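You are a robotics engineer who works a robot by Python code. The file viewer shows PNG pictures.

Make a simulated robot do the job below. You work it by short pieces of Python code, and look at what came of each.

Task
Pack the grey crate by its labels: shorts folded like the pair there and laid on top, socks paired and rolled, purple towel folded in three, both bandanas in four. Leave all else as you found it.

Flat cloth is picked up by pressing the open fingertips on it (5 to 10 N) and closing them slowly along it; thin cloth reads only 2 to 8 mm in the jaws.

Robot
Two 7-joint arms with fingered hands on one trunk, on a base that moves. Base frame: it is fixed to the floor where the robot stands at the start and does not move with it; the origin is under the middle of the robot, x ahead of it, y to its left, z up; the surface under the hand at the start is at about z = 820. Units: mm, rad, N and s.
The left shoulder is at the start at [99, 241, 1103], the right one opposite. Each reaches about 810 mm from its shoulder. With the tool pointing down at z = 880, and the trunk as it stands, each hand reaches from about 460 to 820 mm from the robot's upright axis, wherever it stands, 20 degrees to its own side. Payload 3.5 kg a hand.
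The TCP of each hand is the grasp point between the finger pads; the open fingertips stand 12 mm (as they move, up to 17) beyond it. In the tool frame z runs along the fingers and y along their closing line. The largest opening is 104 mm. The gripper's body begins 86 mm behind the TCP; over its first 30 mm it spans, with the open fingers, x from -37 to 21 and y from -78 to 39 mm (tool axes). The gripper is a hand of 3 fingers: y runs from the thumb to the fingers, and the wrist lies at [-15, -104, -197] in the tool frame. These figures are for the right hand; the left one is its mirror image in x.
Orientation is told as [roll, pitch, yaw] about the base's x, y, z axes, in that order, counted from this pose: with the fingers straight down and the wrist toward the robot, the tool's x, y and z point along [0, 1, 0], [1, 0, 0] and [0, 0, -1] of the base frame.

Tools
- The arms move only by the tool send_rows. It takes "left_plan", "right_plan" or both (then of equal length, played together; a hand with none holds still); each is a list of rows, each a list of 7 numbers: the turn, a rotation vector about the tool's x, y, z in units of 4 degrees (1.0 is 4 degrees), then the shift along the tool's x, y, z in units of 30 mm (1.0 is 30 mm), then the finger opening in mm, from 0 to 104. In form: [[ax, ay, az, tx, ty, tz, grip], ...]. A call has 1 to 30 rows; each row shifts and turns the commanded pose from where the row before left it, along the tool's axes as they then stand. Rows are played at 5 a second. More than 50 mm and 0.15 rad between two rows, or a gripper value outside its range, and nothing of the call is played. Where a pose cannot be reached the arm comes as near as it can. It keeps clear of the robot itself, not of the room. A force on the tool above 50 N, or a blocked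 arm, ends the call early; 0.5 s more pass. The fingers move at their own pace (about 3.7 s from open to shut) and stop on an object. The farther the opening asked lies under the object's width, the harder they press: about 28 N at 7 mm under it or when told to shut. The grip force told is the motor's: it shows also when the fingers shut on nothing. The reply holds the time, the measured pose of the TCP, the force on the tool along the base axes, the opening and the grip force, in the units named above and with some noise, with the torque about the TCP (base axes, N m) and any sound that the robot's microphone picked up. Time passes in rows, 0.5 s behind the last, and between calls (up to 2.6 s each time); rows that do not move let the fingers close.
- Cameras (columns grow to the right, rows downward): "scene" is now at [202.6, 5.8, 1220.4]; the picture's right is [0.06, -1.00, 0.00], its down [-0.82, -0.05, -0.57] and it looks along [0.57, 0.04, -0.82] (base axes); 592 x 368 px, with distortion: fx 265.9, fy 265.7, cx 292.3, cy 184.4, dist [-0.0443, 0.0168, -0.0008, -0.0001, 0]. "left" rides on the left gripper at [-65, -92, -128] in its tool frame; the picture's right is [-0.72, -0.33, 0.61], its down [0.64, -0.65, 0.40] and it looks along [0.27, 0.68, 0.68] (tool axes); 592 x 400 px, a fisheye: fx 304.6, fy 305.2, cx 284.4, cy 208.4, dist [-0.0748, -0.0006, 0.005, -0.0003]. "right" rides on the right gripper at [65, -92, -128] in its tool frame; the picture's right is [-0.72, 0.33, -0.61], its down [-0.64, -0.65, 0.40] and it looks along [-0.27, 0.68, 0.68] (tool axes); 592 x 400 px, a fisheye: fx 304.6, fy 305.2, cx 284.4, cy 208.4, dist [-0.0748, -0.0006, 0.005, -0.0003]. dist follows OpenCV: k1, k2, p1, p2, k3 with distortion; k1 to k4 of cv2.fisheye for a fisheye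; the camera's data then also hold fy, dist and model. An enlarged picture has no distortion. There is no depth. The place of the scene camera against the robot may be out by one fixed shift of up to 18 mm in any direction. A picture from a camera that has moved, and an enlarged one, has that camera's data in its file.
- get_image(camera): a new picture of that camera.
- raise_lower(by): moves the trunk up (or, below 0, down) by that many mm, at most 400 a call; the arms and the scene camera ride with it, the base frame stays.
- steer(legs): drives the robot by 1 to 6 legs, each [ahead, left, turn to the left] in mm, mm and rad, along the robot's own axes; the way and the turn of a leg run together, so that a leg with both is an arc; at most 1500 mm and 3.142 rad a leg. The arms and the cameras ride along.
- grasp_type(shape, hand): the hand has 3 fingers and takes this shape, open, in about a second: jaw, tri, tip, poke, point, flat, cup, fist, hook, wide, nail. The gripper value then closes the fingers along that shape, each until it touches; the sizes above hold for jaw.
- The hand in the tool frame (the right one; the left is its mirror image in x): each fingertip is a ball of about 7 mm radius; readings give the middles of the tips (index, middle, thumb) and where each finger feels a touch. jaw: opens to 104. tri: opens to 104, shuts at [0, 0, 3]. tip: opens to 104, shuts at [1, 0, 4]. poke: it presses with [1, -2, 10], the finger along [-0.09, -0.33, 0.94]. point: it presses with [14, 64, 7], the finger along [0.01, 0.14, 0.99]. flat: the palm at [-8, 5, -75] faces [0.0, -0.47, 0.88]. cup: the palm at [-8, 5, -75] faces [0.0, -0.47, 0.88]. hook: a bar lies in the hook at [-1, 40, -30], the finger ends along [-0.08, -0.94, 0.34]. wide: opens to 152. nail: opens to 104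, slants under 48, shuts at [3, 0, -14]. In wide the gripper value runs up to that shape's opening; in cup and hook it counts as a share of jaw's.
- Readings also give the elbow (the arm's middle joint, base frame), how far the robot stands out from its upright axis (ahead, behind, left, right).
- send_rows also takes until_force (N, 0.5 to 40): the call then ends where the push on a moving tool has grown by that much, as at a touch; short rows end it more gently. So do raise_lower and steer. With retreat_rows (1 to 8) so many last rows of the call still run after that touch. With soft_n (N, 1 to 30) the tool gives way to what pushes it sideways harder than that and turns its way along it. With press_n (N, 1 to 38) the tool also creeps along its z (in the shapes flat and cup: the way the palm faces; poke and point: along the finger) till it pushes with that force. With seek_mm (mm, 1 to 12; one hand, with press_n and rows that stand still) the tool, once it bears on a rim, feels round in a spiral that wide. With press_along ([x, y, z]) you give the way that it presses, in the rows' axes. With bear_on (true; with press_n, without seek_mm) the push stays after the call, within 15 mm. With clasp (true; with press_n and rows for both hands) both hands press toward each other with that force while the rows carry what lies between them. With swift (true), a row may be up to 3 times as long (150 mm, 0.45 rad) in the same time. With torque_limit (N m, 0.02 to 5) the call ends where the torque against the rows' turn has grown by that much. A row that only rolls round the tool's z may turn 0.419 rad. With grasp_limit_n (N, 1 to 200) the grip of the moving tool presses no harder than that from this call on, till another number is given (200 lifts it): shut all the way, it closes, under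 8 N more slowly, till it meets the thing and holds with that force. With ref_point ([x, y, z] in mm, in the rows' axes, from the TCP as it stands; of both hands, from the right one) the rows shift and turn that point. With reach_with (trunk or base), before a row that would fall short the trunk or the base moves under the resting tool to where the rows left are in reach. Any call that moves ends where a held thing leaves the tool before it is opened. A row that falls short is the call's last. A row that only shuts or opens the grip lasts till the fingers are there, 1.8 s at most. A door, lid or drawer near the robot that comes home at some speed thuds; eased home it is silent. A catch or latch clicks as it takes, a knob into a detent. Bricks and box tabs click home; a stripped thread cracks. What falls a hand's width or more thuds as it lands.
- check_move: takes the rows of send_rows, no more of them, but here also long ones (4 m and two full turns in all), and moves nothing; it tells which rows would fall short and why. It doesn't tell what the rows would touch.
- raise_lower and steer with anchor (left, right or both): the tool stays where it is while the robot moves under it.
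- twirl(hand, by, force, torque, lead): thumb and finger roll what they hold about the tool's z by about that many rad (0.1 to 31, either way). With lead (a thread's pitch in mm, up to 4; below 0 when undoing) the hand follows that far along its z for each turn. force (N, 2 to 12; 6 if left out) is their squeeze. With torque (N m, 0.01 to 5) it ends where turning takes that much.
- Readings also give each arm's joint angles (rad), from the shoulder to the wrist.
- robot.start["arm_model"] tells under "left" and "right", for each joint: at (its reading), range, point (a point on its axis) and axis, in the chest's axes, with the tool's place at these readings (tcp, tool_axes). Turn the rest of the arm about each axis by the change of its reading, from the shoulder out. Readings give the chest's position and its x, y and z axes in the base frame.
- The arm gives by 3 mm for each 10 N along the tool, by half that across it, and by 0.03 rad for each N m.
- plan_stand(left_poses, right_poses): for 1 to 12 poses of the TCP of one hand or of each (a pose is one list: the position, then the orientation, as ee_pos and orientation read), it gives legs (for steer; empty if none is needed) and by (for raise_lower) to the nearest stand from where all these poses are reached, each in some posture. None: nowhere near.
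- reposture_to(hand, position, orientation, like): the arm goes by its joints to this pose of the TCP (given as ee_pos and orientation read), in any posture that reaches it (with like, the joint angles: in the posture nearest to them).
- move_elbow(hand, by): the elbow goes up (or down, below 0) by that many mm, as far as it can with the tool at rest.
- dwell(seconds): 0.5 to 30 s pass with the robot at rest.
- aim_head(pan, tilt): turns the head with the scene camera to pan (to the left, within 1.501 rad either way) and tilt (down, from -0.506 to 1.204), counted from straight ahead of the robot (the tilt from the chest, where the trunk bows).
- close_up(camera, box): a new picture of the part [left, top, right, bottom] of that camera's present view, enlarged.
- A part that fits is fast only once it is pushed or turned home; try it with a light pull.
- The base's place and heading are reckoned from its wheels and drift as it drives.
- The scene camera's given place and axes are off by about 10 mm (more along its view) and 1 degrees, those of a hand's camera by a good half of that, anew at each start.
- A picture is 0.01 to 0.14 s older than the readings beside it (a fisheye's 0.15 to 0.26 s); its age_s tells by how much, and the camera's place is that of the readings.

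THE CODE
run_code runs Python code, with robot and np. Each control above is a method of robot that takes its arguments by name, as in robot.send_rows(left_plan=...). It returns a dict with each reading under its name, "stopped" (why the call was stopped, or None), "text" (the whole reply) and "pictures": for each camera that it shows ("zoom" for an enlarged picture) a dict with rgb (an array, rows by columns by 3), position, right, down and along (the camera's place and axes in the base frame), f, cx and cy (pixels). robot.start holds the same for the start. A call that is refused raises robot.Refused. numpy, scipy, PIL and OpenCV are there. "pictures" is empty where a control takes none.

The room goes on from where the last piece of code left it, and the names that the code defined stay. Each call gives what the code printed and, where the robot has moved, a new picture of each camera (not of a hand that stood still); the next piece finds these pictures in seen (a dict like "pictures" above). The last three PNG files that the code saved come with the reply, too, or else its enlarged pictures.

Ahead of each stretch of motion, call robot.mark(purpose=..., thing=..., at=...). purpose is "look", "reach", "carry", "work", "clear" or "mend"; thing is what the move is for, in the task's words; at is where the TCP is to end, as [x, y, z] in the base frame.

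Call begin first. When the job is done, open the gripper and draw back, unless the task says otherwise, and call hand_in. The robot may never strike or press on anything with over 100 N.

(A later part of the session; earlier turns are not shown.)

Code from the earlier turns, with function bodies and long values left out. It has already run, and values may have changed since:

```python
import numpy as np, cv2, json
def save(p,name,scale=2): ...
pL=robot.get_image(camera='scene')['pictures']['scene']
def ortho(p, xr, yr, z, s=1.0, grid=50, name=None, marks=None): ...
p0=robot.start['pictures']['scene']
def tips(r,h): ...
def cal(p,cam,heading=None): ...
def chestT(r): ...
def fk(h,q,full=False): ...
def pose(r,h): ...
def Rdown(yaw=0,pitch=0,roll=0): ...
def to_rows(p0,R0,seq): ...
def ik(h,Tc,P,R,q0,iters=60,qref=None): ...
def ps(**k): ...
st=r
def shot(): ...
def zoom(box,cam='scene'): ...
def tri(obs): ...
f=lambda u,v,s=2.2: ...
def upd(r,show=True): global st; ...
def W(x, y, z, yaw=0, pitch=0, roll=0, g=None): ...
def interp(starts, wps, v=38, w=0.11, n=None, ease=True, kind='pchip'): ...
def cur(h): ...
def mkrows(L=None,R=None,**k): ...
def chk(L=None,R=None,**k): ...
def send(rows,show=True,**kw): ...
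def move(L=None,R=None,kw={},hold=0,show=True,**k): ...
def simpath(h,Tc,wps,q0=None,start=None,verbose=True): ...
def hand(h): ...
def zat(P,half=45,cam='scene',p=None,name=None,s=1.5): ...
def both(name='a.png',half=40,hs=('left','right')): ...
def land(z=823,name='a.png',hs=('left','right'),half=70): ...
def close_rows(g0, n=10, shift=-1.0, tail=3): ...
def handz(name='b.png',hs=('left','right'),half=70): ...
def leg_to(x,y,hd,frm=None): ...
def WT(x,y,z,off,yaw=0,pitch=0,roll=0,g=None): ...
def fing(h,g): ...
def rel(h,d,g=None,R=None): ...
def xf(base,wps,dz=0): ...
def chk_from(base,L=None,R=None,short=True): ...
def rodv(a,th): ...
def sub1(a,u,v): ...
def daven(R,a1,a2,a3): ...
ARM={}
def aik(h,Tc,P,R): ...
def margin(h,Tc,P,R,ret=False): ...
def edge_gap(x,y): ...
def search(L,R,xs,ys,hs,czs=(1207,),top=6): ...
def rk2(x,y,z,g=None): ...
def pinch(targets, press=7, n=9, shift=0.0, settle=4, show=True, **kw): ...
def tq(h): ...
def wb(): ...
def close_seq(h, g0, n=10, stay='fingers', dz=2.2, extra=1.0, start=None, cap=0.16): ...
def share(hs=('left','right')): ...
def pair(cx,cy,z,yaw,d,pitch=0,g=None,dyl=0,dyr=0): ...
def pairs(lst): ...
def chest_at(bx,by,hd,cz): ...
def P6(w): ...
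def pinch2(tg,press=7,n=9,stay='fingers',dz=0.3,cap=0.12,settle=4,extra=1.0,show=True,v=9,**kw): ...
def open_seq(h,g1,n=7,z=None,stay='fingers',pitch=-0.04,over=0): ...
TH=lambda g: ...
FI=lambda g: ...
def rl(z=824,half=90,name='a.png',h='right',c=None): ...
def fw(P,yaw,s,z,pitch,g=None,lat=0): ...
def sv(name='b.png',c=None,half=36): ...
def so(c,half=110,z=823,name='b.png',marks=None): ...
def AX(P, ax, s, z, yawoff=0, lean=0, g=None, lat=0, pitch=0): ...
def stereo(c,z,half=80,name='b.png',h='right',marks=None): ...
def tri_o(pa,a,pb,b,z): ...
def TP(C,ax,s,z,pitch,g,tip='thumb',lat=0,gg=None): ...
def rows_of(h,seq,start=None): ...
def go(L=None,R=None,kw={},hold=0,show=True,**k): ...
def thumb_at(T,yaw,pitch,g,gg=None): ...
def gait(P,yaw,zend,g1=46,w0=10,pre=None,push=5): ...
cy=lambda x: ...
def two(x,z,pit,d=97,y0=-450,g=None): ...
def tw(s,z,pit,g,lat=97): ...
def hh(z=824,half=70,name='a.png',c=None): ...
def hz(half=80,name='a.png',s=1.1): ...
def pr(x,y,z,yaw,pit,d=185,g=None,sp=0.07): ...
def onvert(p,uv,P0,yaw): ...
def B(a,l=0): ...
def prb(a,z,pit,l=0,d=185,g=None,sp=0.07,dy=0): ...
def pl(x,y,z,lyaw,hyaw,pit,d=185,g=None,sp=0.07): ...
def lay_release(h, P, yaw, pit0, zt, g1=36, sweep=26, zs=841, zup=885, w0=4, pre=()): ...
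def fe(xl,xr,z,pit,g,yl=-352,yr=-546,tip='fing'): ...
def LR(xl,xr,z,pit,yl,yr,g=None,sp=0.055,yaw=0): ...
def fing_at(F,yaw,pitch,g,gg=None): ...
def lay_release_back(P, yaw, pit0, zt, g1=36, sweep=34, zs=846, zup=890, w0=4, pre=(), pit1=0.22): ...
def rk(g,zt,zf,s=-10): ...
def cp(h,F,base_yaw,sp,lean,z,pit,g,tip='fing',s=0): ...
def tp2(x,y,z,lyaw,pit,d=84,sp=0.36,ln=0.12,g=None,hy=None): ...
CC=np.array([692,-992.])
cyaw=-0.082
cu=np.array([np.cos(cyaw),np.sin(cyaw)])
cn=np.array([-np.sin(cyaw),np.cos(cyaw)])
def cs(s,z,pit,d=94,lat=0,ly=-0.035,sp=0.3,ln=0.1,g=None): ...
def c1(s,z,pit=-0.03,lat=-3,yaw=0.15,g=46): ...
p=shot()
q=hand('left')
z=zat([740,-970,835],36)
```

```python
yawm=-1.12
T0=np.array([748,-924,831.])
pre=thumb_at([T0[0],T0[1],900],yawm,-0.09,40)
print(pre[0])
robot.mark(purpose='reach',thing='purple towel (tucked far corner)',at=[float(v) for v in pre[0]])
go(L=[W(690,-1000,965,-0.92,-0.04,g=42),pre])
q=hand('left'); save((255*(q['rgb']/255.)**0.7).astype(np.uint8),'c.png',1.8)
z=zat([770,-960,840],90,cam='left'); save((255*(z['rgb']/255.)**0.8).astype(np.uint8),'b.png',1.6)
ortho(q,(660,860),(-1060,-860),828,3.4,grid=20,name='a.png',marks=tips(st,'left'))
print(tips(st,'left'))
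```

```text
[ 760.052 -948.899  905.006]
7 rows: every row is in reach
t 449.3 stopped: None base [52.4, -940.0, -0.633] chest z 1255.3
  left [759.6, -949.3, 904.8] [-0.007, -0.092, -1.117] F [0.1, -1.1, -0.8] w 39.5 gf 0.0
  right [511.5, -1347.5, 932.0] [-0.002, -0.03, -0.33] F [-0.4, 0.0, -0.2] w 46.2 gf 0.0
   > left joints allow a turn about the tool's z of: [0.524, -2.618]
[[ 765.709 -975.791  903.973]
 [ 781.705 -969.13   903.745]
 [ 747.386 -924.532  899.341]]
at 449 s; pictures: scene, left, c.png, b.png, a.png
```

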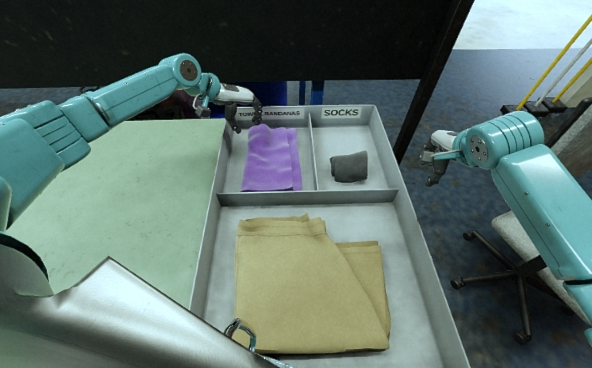

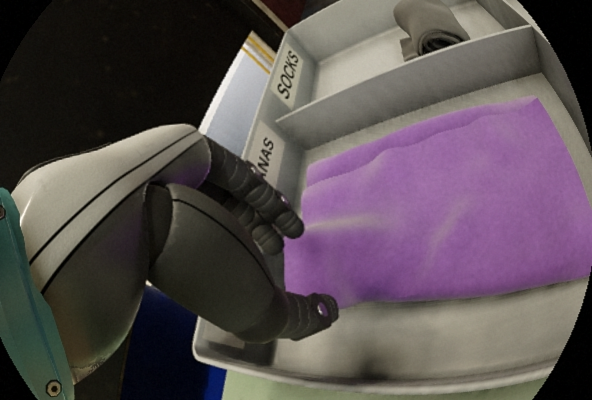

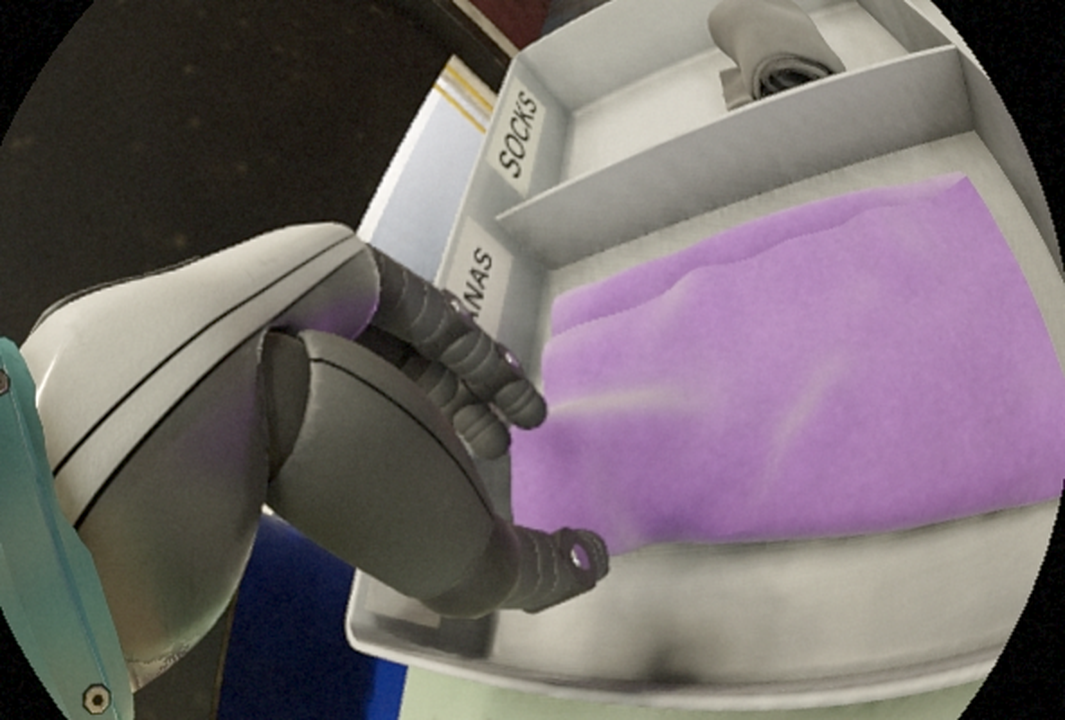

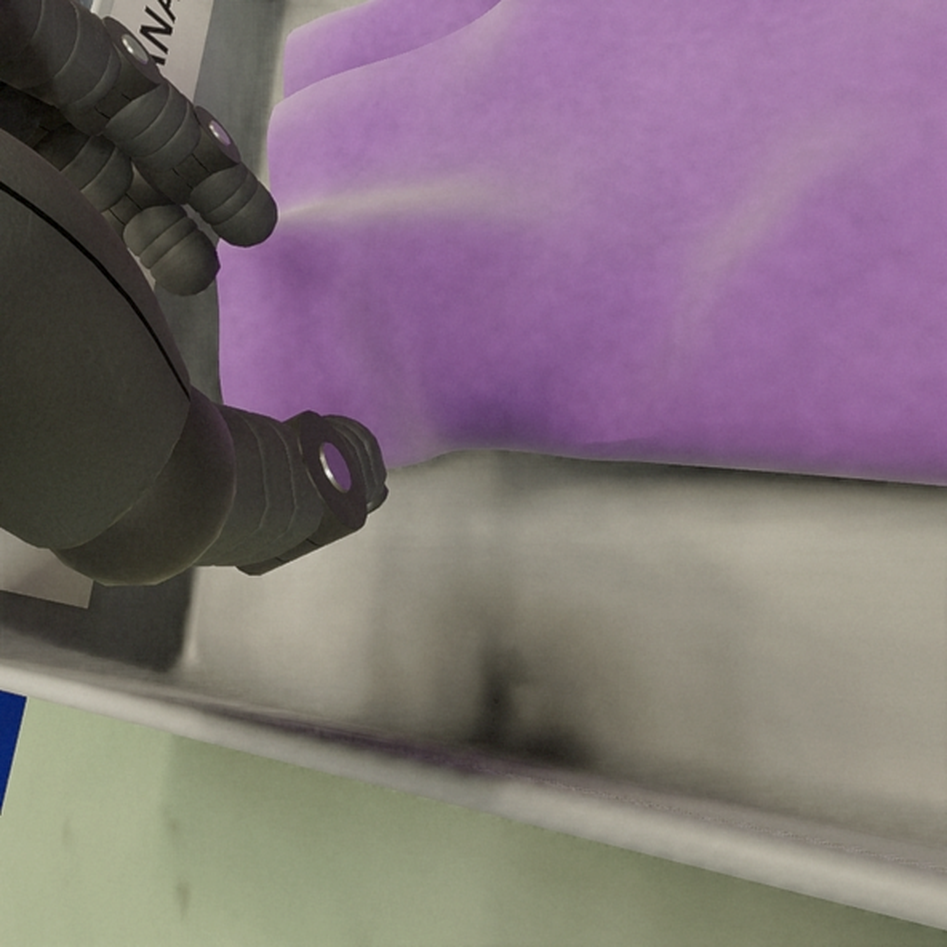

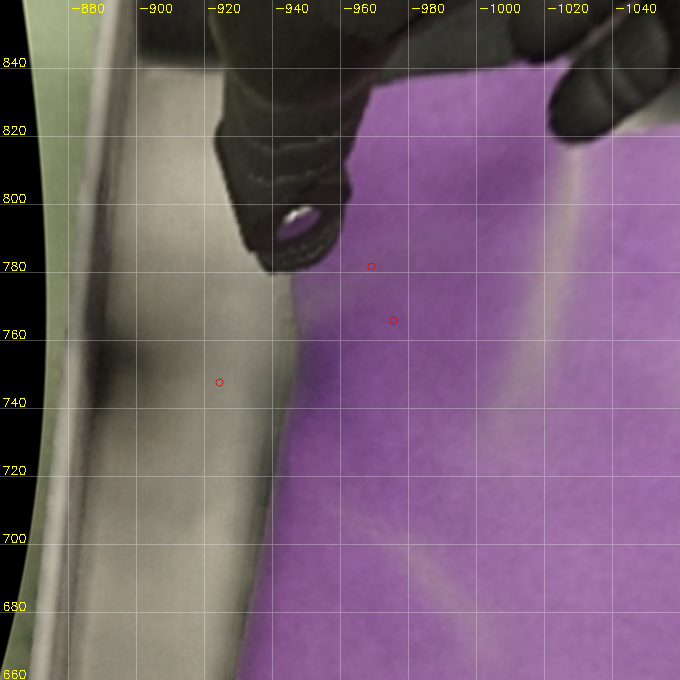

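```python
T0=np.array([754,-931,834.])
g0=38
tgt=thumb_at(T0,yawm,-0.09,g0)
robot.mark(purpose='mend',thing='purple towel (tucked far corner)',at=[float(v) for v in tgt[0]])
r=move(L=[thumb_at([T0[0],T0[1],862],yawm,-0.09,g0)],v=30,show=False)
print(st['left_ee_pos'],st['left_force'])
r=pinch2({'left':tgt},press=6,n=9,stay='mid',dz=2.5,cap=0.12,settle=3,v=10)
print(tips(st,'left'))
z=zat([770,-960,840],90,cam='left'); save((255*(z['rgb']/255.)**0.8).astype(np.uint8),'b.png',1.3)
z=zat([750,-970,845],36); save(z,'a.png',1.5)
```

```text
[765.4, -954.5, 867.2] [-0.1, -0.3, 0.2]
t 454.0 stopped: None base [52.4, -940.0, -0.633] chest z 1255.3
  left [767.4, -957.4, 838.7] [-0.002, -0.134, -1.12] F [0.8, -2.8, 6.0] w 11.5 gf 28.2
  right [511.2, -1347.6, 932.1] [-0.002, -0.03, -0.33] F [-0.2, 0.2, -0.3] w 46.2 gf 0.0
   > left joints allow a turn about the tool's z of: [0.349, -0.175]
[[ 771.082 -967.088  836.966]
 [ 783.137 -963.759  837.447]
 [ 765.616 -953.711  839.157]]
at 454 s; pictures: scene, left, b.png, a.png
```

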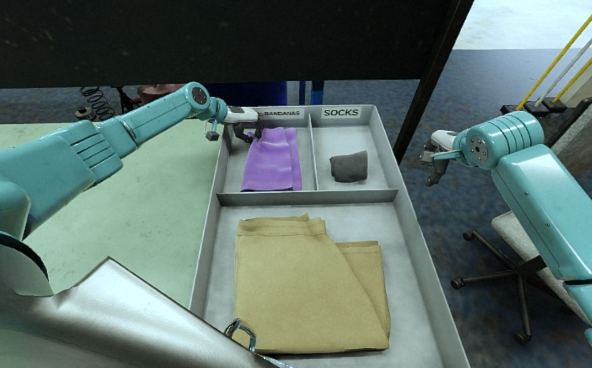

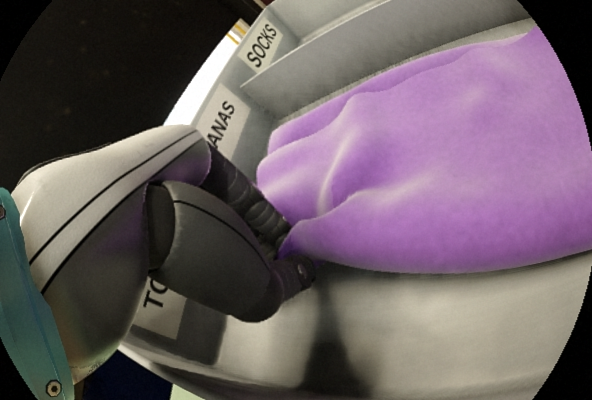

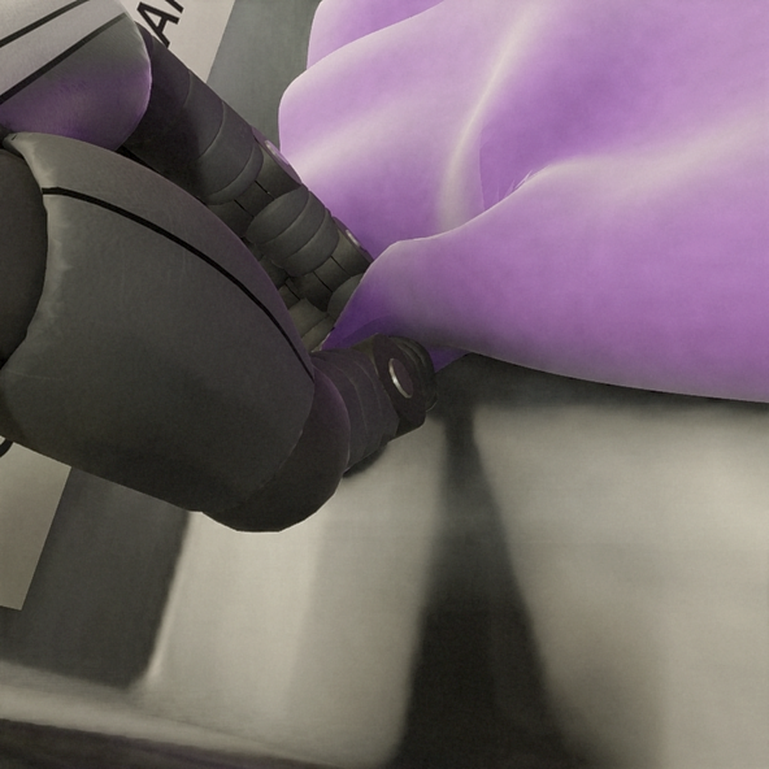

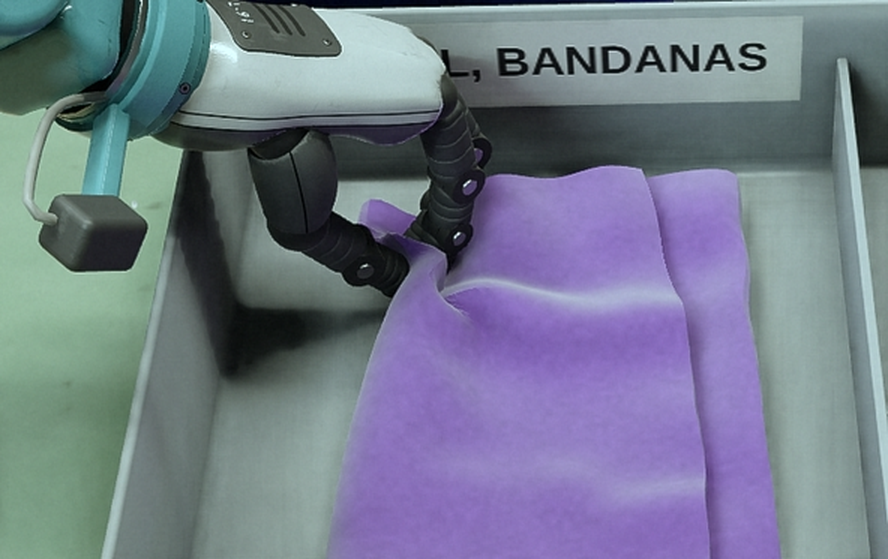

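```python
robot.mark(purpose='mend',thing='purple towel (tucked far corner)',at=[764,-968,895])
go(L=[W(767,-960,862,yawm,-0.13),W(764,-968,895,yawm,-0.10)],v=14)
z=zat([770,-970,860],110,cam='left'); save((255*(z['rgb']/255.)**0.7).astype(np.uint8),'b.png',1.3)
z=zat([750,-970,855],36); save(z,'a.png',1.5)
```

```text
6 rows: every row is in reach
t 455.7 stopped: None base [52.4, -940.0, -0.633] chest z 1255.2
  left [762.8, -966.6, 890.3] [0.0, -0.094, -1.122] F [0.6, -0.7, -1.0] w 7.3 gf 28.0
  right [511.6, -1347.5, 932.0] [-0.002, -0.03, -0.33] F [-0.4, -0.2, 0.4] w 46.2 gf 0.1
   > left joints allow a turn about the tool's z of: [0.524, -2.443]
at 456 s; pictures: scene, left, b.png, a.png
```

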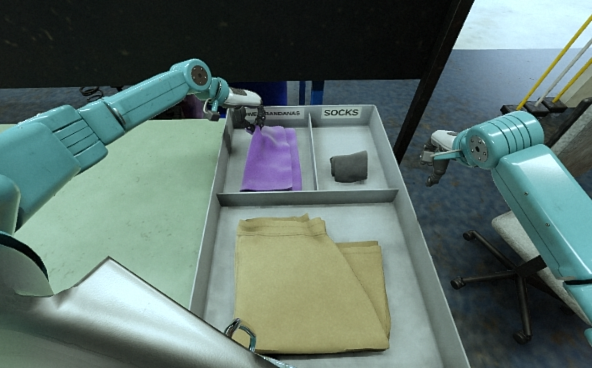

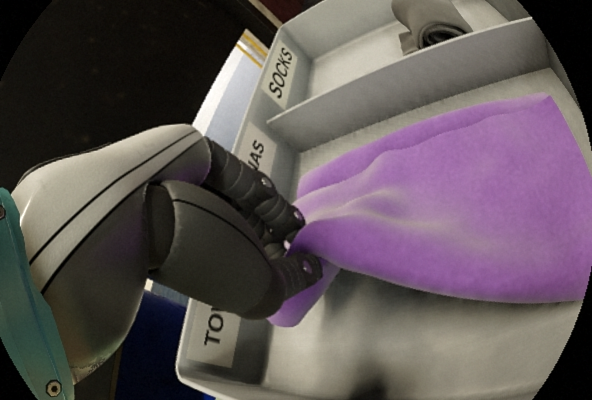

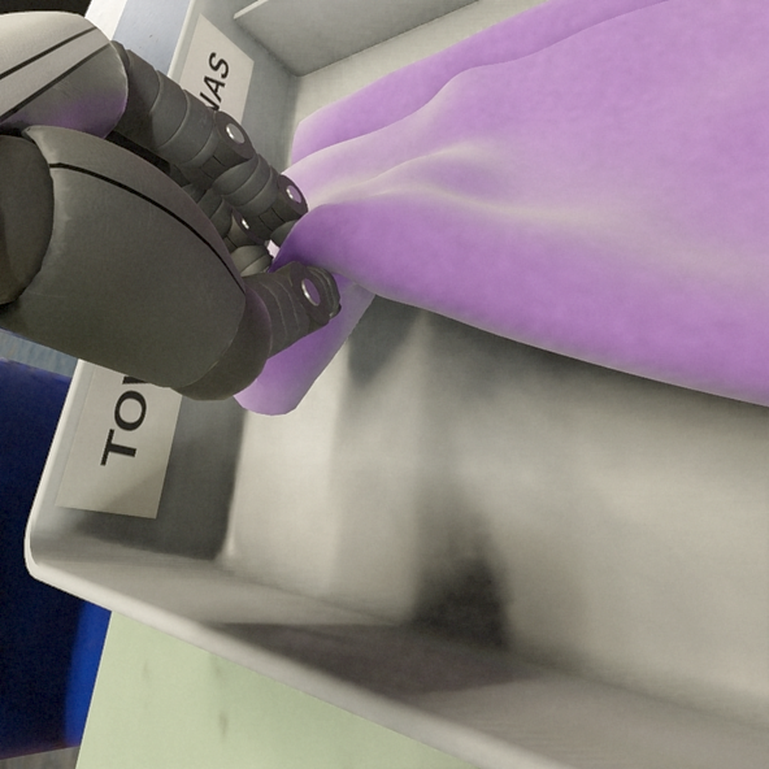

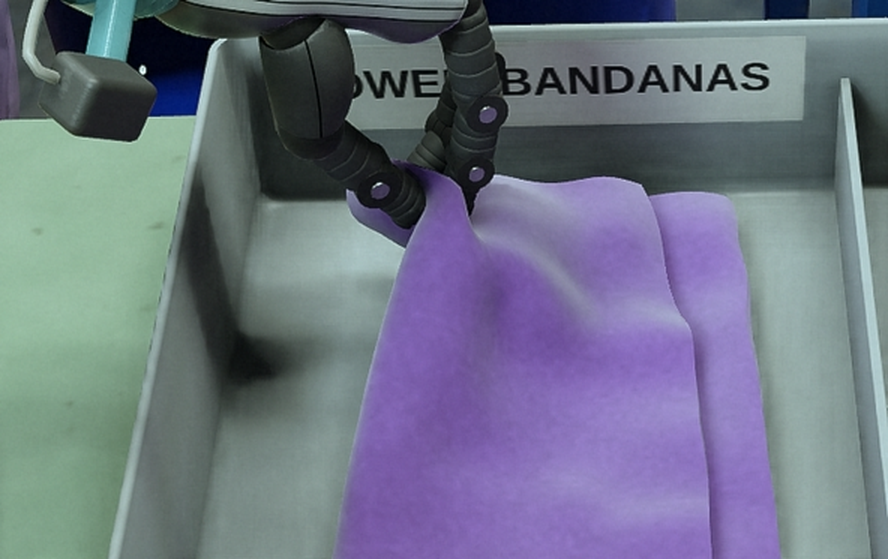

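```python
robot.mark(purpose='mend',thing='purple towel (tucked far corner)',at=[776,-943,847])
P1=np.array([776,-943])
go(L=[W(771,-953,872,yawm,-0.07),W(P1[0],P1[1],848,yawm,-0.03)],v=12,kw=dict(until_force=6))
z=zat([750,-970,845],36); save(z,'a.png',1.5)
z=zat([770,-970,845],110,cam='left'); save((255*(z['rgb']/255.)**0.7).astype(np.uint8),'b.png',1.3)
```

```text
6 rows: every row is in reach
t 459.0 stopped: None base [52.4, -940.0, -0.633] chest z 1255.3
  left [775.7, -942.7, 848.1] [-0.002, -0.024, -1.124] F [-1.1, -1.6, 1.1] w 5.6 gf 27.8
  right [511.4, -1347.5, 932.0] [-0.002, -0.03, -0.33] F [-0.3, -0.3, 0.2] w 46.2 gf 0.1
   > left joints allow a turn about the tool's z of: [0.175, -2.269]
at 459 s; pictures: scene, left, a.png, b.png
```

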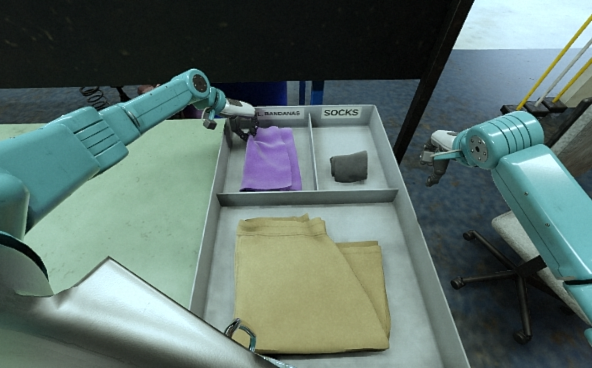

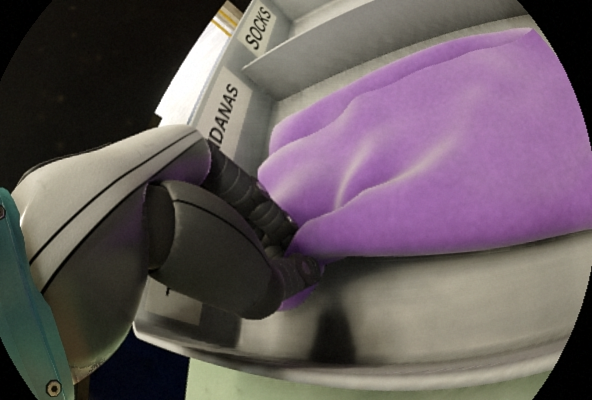

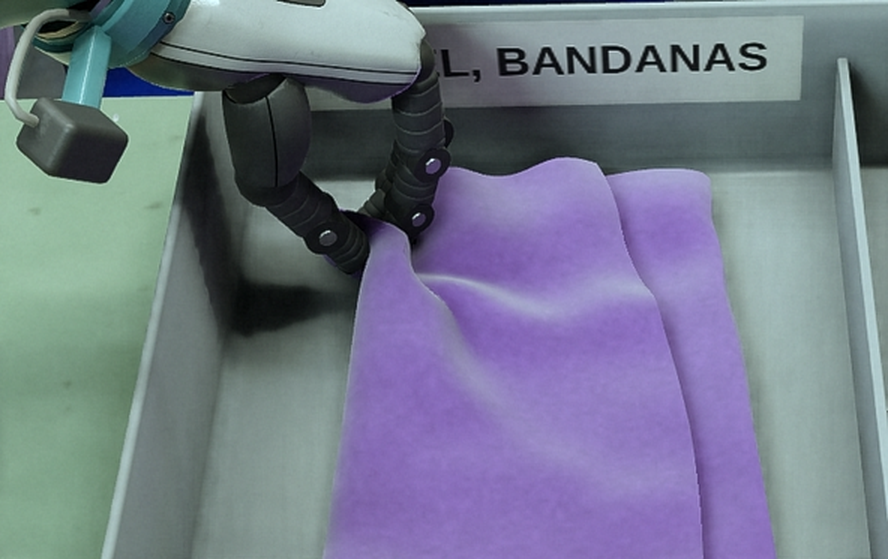

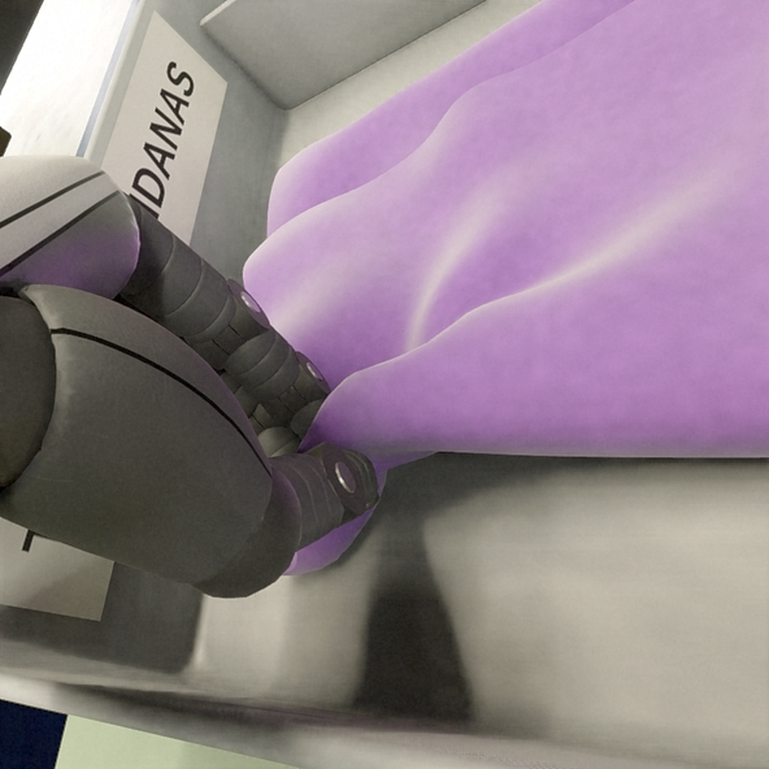

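```python
robot.mark(purpose='clear',thing='purple towel',at=[740,-930,960])
P=np.array([776,-943.])
seq=[W(P[0],P[1],849,yawm,-0.03,g=10),W(P[0],P[1],851,yawm,-0.03,g=18),W(P[0],P[1],854,yawm,-0.03,g=26),W(P[0],P[1]-1,860,yawm,-0.03,g=32),W(P[0]-1,P[1]-2,874,yawm,-0.03,g=34),W(P[0]-3,P[1]-3,896,yawm,-0.03,g=34),W(P[0]-10,P[1],922,yawm+0.03,-0.03,g=34),W(P[0]-22,P[1]+8,945,yawm+0.1,-0.03,g=34),W(P[0]-32,P[1]+16,955,yawm+0.15,-0.03,g=34)]
send({'left_plan':rows_of('left',seq)})
z=zat([720,-980,840],45); save(z,'a.png',1.5)
z=zat([750,-990,835],130,cam='left'); save((255*(z['rgb']/255.)**0.8).astype(np.uint8),'b.png',1.3)
```

```text
t 461.7 stopped: None base [52.4, -940.0, -0.633] chest z 1255.8
  left [744.1, -926.5, 954.6] [0.007, -0.03, -0.963] F [0.4, -0.4, -0.5] w 33.6 gf 0.0
  right [511.6, -1347.5, 931.9] [-0.002, -0.03, -0.33] F [0.0, -0.7, 0.1] w 46.2 gf 0.0
   > left joints allow a turn about the tool's z of: [1.047, -2.618]
at 462 s; pictures: scene, left, a.png, b.png
```

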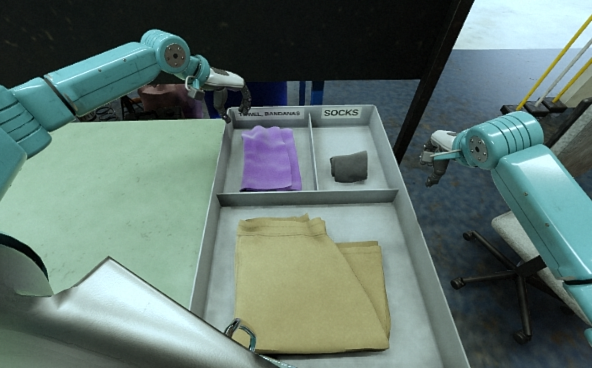

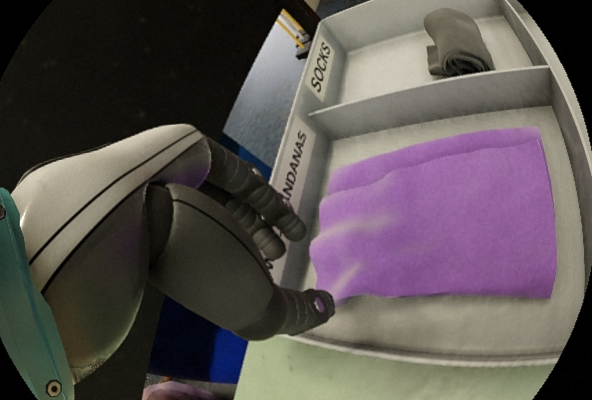

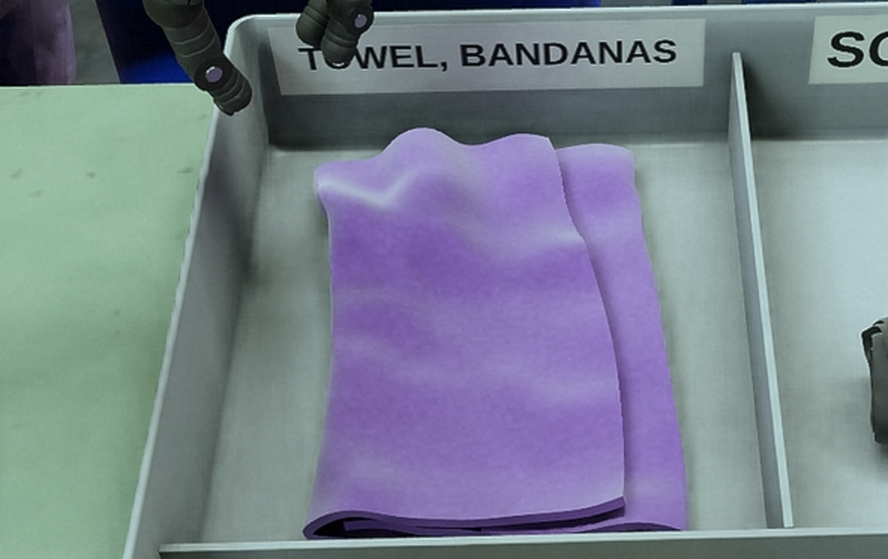

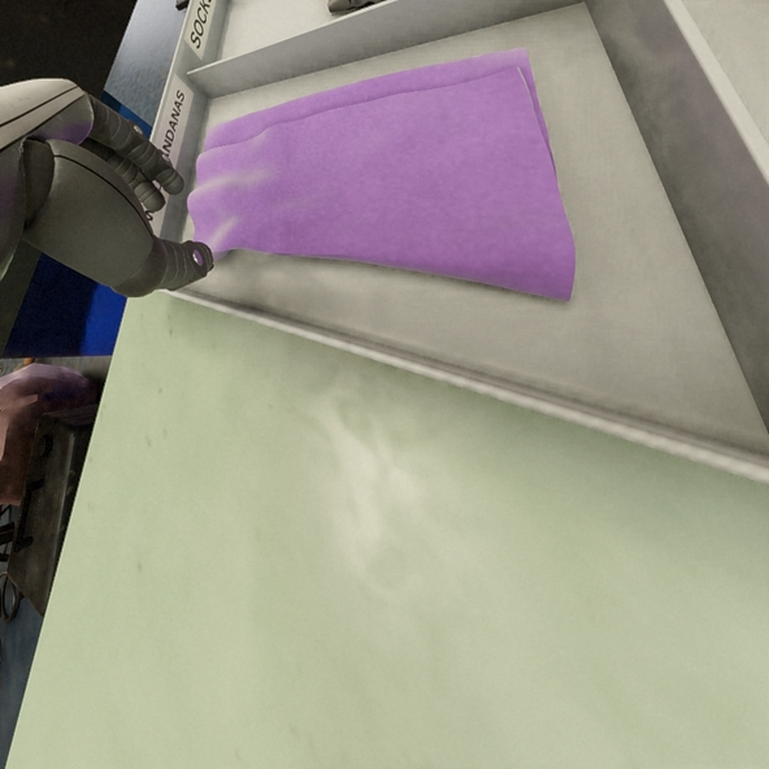

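```python
ortho(cal(p0,'scene',0),(200,1100),(-300,500),822,1.1,grid=50,name='a.png')
save(p0,'b.png',2)
ortho(cal(pL,'scene',0),(200,1100),(-300,500),822,1.1,grid=50,name='c.png')
```

```text
at 462 s; pictures: a.png, b.png, c.png
```

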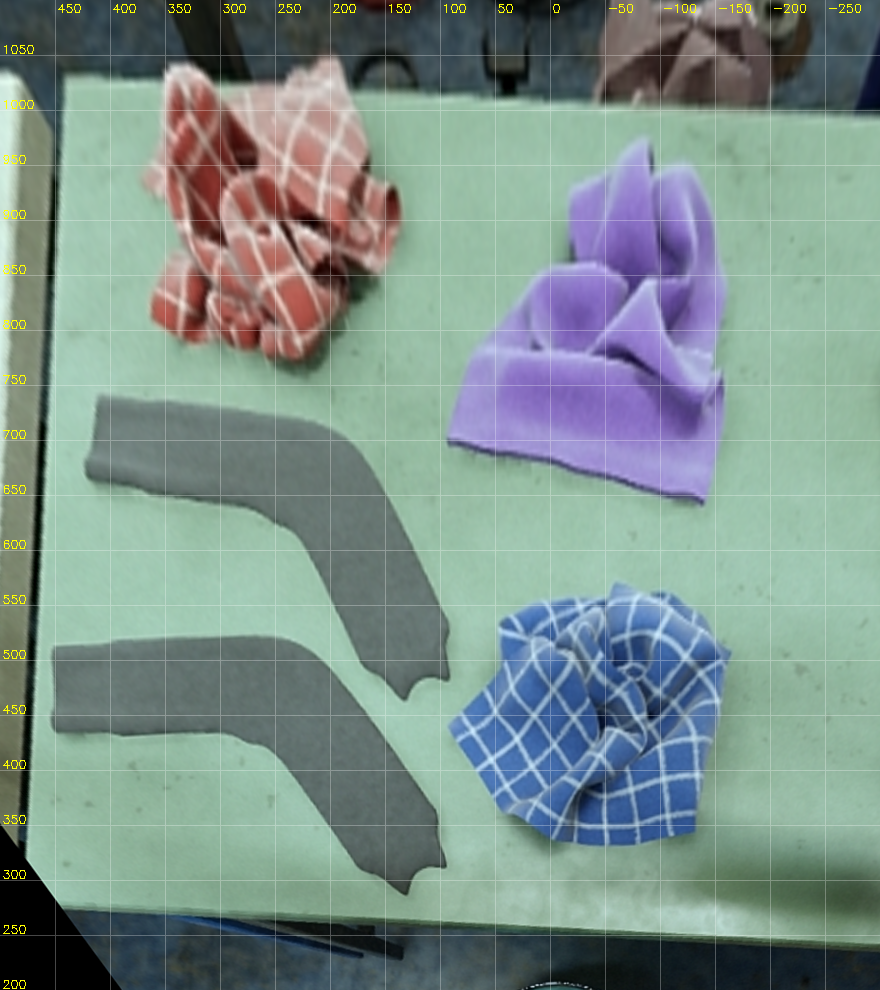

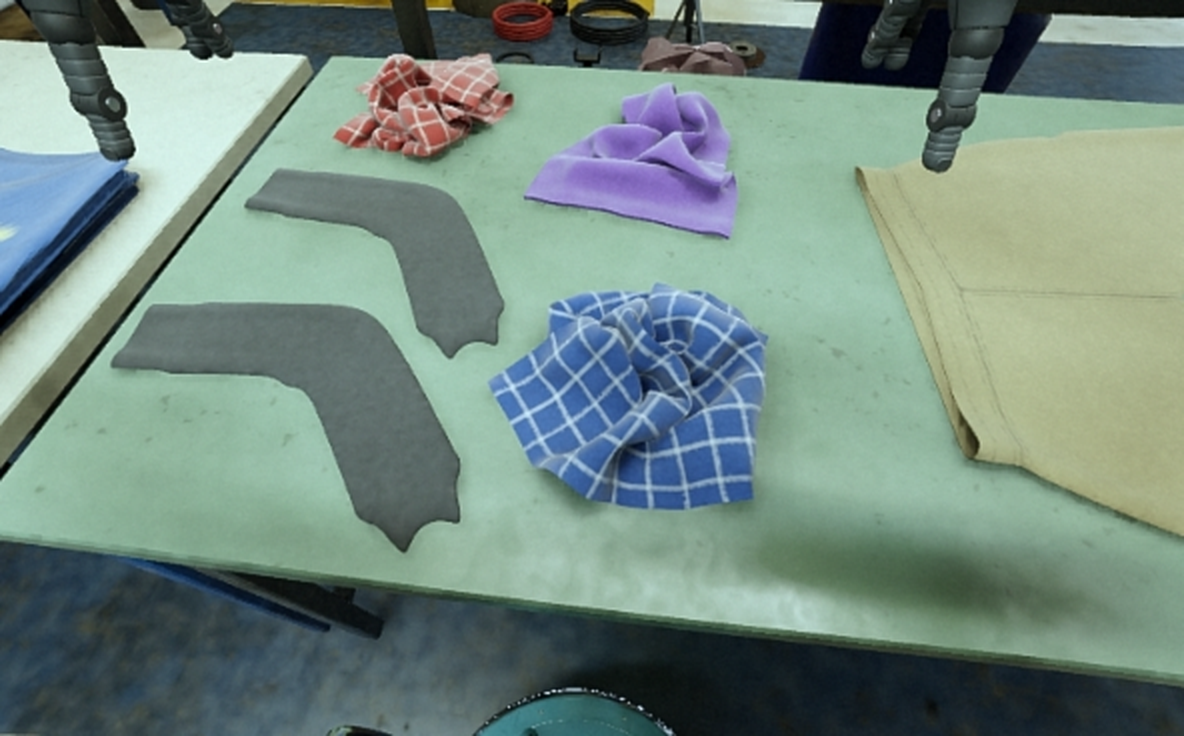

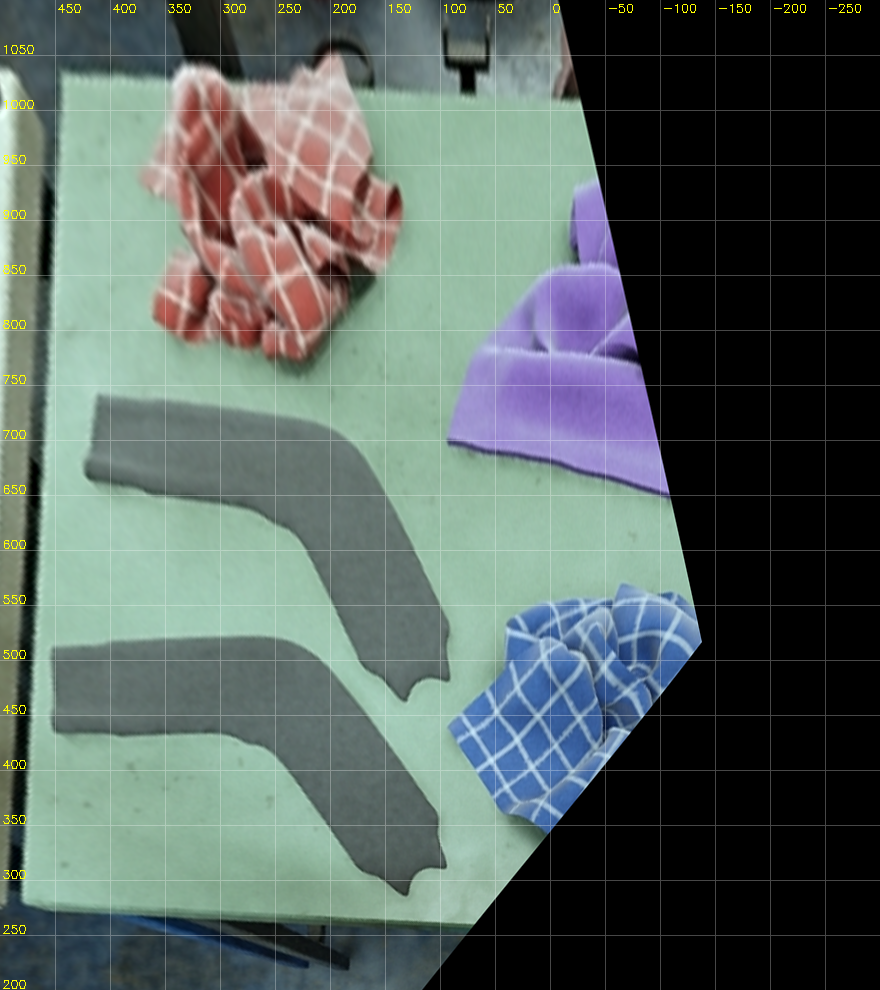

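```python
import time
def pf(C,psi,s,z,pit,d,sp=0.2,g=None,lat=0):
    u=np.array([np.cos(psi),np.sin(psi)]); n=np.array([-u[1],u[0]]); c=np.array(C[:2])+s*u+lat*n
    return pr(c[0],c[1],z,psi,pit,d,g,sp)
A=np.array([428,85.]); B=np.array([325,-132.])
best=[]
t0=time.time()
for psi,C in((-0.45,(500,-100)),(-0.45,(470,-90)),(-0.7,(490,-110))):
    lst=[(W(420,55,832,-1.25,-0.05),W(345,-112,832,0.2,-0.05)),pf(C,psi,-60,1180,0,280),pf(C,psi,130,1150,0,280),pf(C,psi,-190,900,-0.2,280),pf(C,psi,70,840,0.35,280)]
    L,R=pairs(lst)
    print(psi,C,search(L,R,range(-160,81,40),range(-60,301,60),(-0.75,-0.6,-0.45,-0.3),czs=(1255,),top=4),time.time()-t0)
```

```text
-0.45 (500, -100) [(0.09, -40, -60, -0.3, 1255), (0.05, 0, 120, -0.45, 1255), (0.05, 0, -60, -0.3, 1255), (0.03, 0, 0, -0.3, 1255)] 1.2050232887268066
-0.45 (470, -90) [(0.09, -40, -60, -0.3, 1255), (0.06, -40, 0, -0.3, 1255), (0.04, -40, -60, -0.45, 1255), (0.03, 80, 240, -0.6, 1255)] 2.3763856887817383
-0.7 (490, -110) [(0.16, 0, 0, -0.45, 1255), (0.12, 40, 0, -0.3, 1255), (0.09, 0, 120, -0.6, 1255), (0.09, 0, 0, -0.6, 1255)] 3.4573490619659424
at 462 s; pictures: none, as the robot has not moved
```

```python
def margs(lst,b,cz=1255):
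    Tc=chest_at(*b,cz)
    return [tuple(None if w is None else round(float(margin(h,Tc,w[0],w[1])),2) for h,w in zip(('left','right'),p_)) for p_ in lst]
for psi,C,b in((-0.45,(500,-100),(-40,60,-0.45)),(-0.45,(500,-100),(-80,120,-0.45)),(-0.45,(500,-100),(0,120,-0.45))):
    lst=[(W(420,55,832,-1.25,-0.05),W(345,-112,832,0.2,-0.05)),pf(C,psi,-60,1180,0,280),pf(C,psi,130,1150,0,280),pf(C,psi,130,1150,-0.3,280),pf(C,psi,-190,900,-0.2,280),pf(C,psi,-190,900,0.1,280),pf(C,psi,70,840,0.35,280)]
    for cz in(1207,1255,1320): print(b,cz,margs(lst,b,cz))
print(ARM['left']['rng'])
```

```text
(-40, 60, -0.45) 1207 [(0.41, 0.55), (0.57, 0.66), (0.41, 0.2), (1.01, 0.71), (-0.22, 0.09), (0.03, 0.21), (0.3, 0.04)]
(-40, 60, -0.45) 1255 [(0.57, 0.71), (0.52, 0.66), (0.42, 0.21), (0.99, 0.71), (0.07, 0.22), (0.15, 0.32), (0.05, -0.2)]
(-40, 60, -0.45) 1320 [(0.82, 0.75), (0.51, 0.65), (0.36, 0.15), (0.88, 0.68), (0.3, 0.44), (0.36, 0.51), (-0.33, -0.56)]
(-80, 120, -0.45) 1207 [(0.64, 0.71), (0.71, 0.73), (-0.19, -0.31), (0.42, 0.31), (0.11, 0.2), (0.25, 0.35), (-0.32, -0.46)]
(-80, 120, -0.45) 1255 [(0.8, 0.87), (0.8, 0.81), (-0.2, -0.31), (0.39, 0.28), (0.25, 0.33), (0.37, 0.46), (-0.55, -0.68)]
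(-80, 120, -0.45) 1320 [(1.06, 0.77), (0.79, 0.81), (-0.27, -0.38), (0.28, 0.17), (0.47, 0.54), (0.56, 0.65), (-0.9, -1.03)]
(0, 120, -0.45) 1207 [(0.37, 0.4), (0.54, 0.57), (0.49, 0.45), (0.99, 0.93), (-0.28, -0.18), (0.01, 0.05), (0.36, 0.3)]
(0, 120, -0.45) 1255 [(0.53, 0.56), (0.49, 0.52), (0.5, 0.46), (1.02, 0.92), (0.05, 0.08), (0.14, 0.17), (0.12, 0.06)]
(0, 120, -0.45) 1320 [(0.78, 0.81), (0.48, 0.51), (0.44, 0.4), (0.98, 0.9), (0.28, 0.31), (0.34, 0.37), (-0.27, -0.32)]
[[-1.152  2.967]
 [-0.401  2.566]
 [-2.566  2.566]
 [ 0.035  2.513]
 [-2.862  2.862]
 [-2.007  2.007]
 [-3.002  3.002]]
at 462 s; pictures: none, as the robot has not moved
```

```python
robot.mark(purpose='reach',thing='blue bandana',at=[425,60,950])
leg=leg_to(-20,90,-0.45); print(leg)
upd(robot.steer(legs=[leg]))
upd(robot.aim_head(pan=0.1,tilt=0.88),False)
p=shot(); save(p,'a.png',2)
zb=zat([430,-40,825],62); save(zb,'b.png',1.7)
ortho(zb,(270,620),(-220,150),822,2.6,grid=20,name='c.png')
```

```text
[-593.7550027171674, 846.508759874049, 0.183]
t 467.4 stopped: None base [-31.6, 97.2, -0.452] chest z 1255.8
  left [647.8, 232.2, 955.4] [0.005, -0.03, -0.784] F [0.7, -0.5, -0.7] w 33.6 gf 0.1
  right [493.3, -222.7, 932.1] [-0.002, -0.03, -0.152] F [-0.9, -0.4, -0.2] w 46.2 gf 0.0
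at 469 s; pictures: scene, right, left, a.png, b.png, c.png
```

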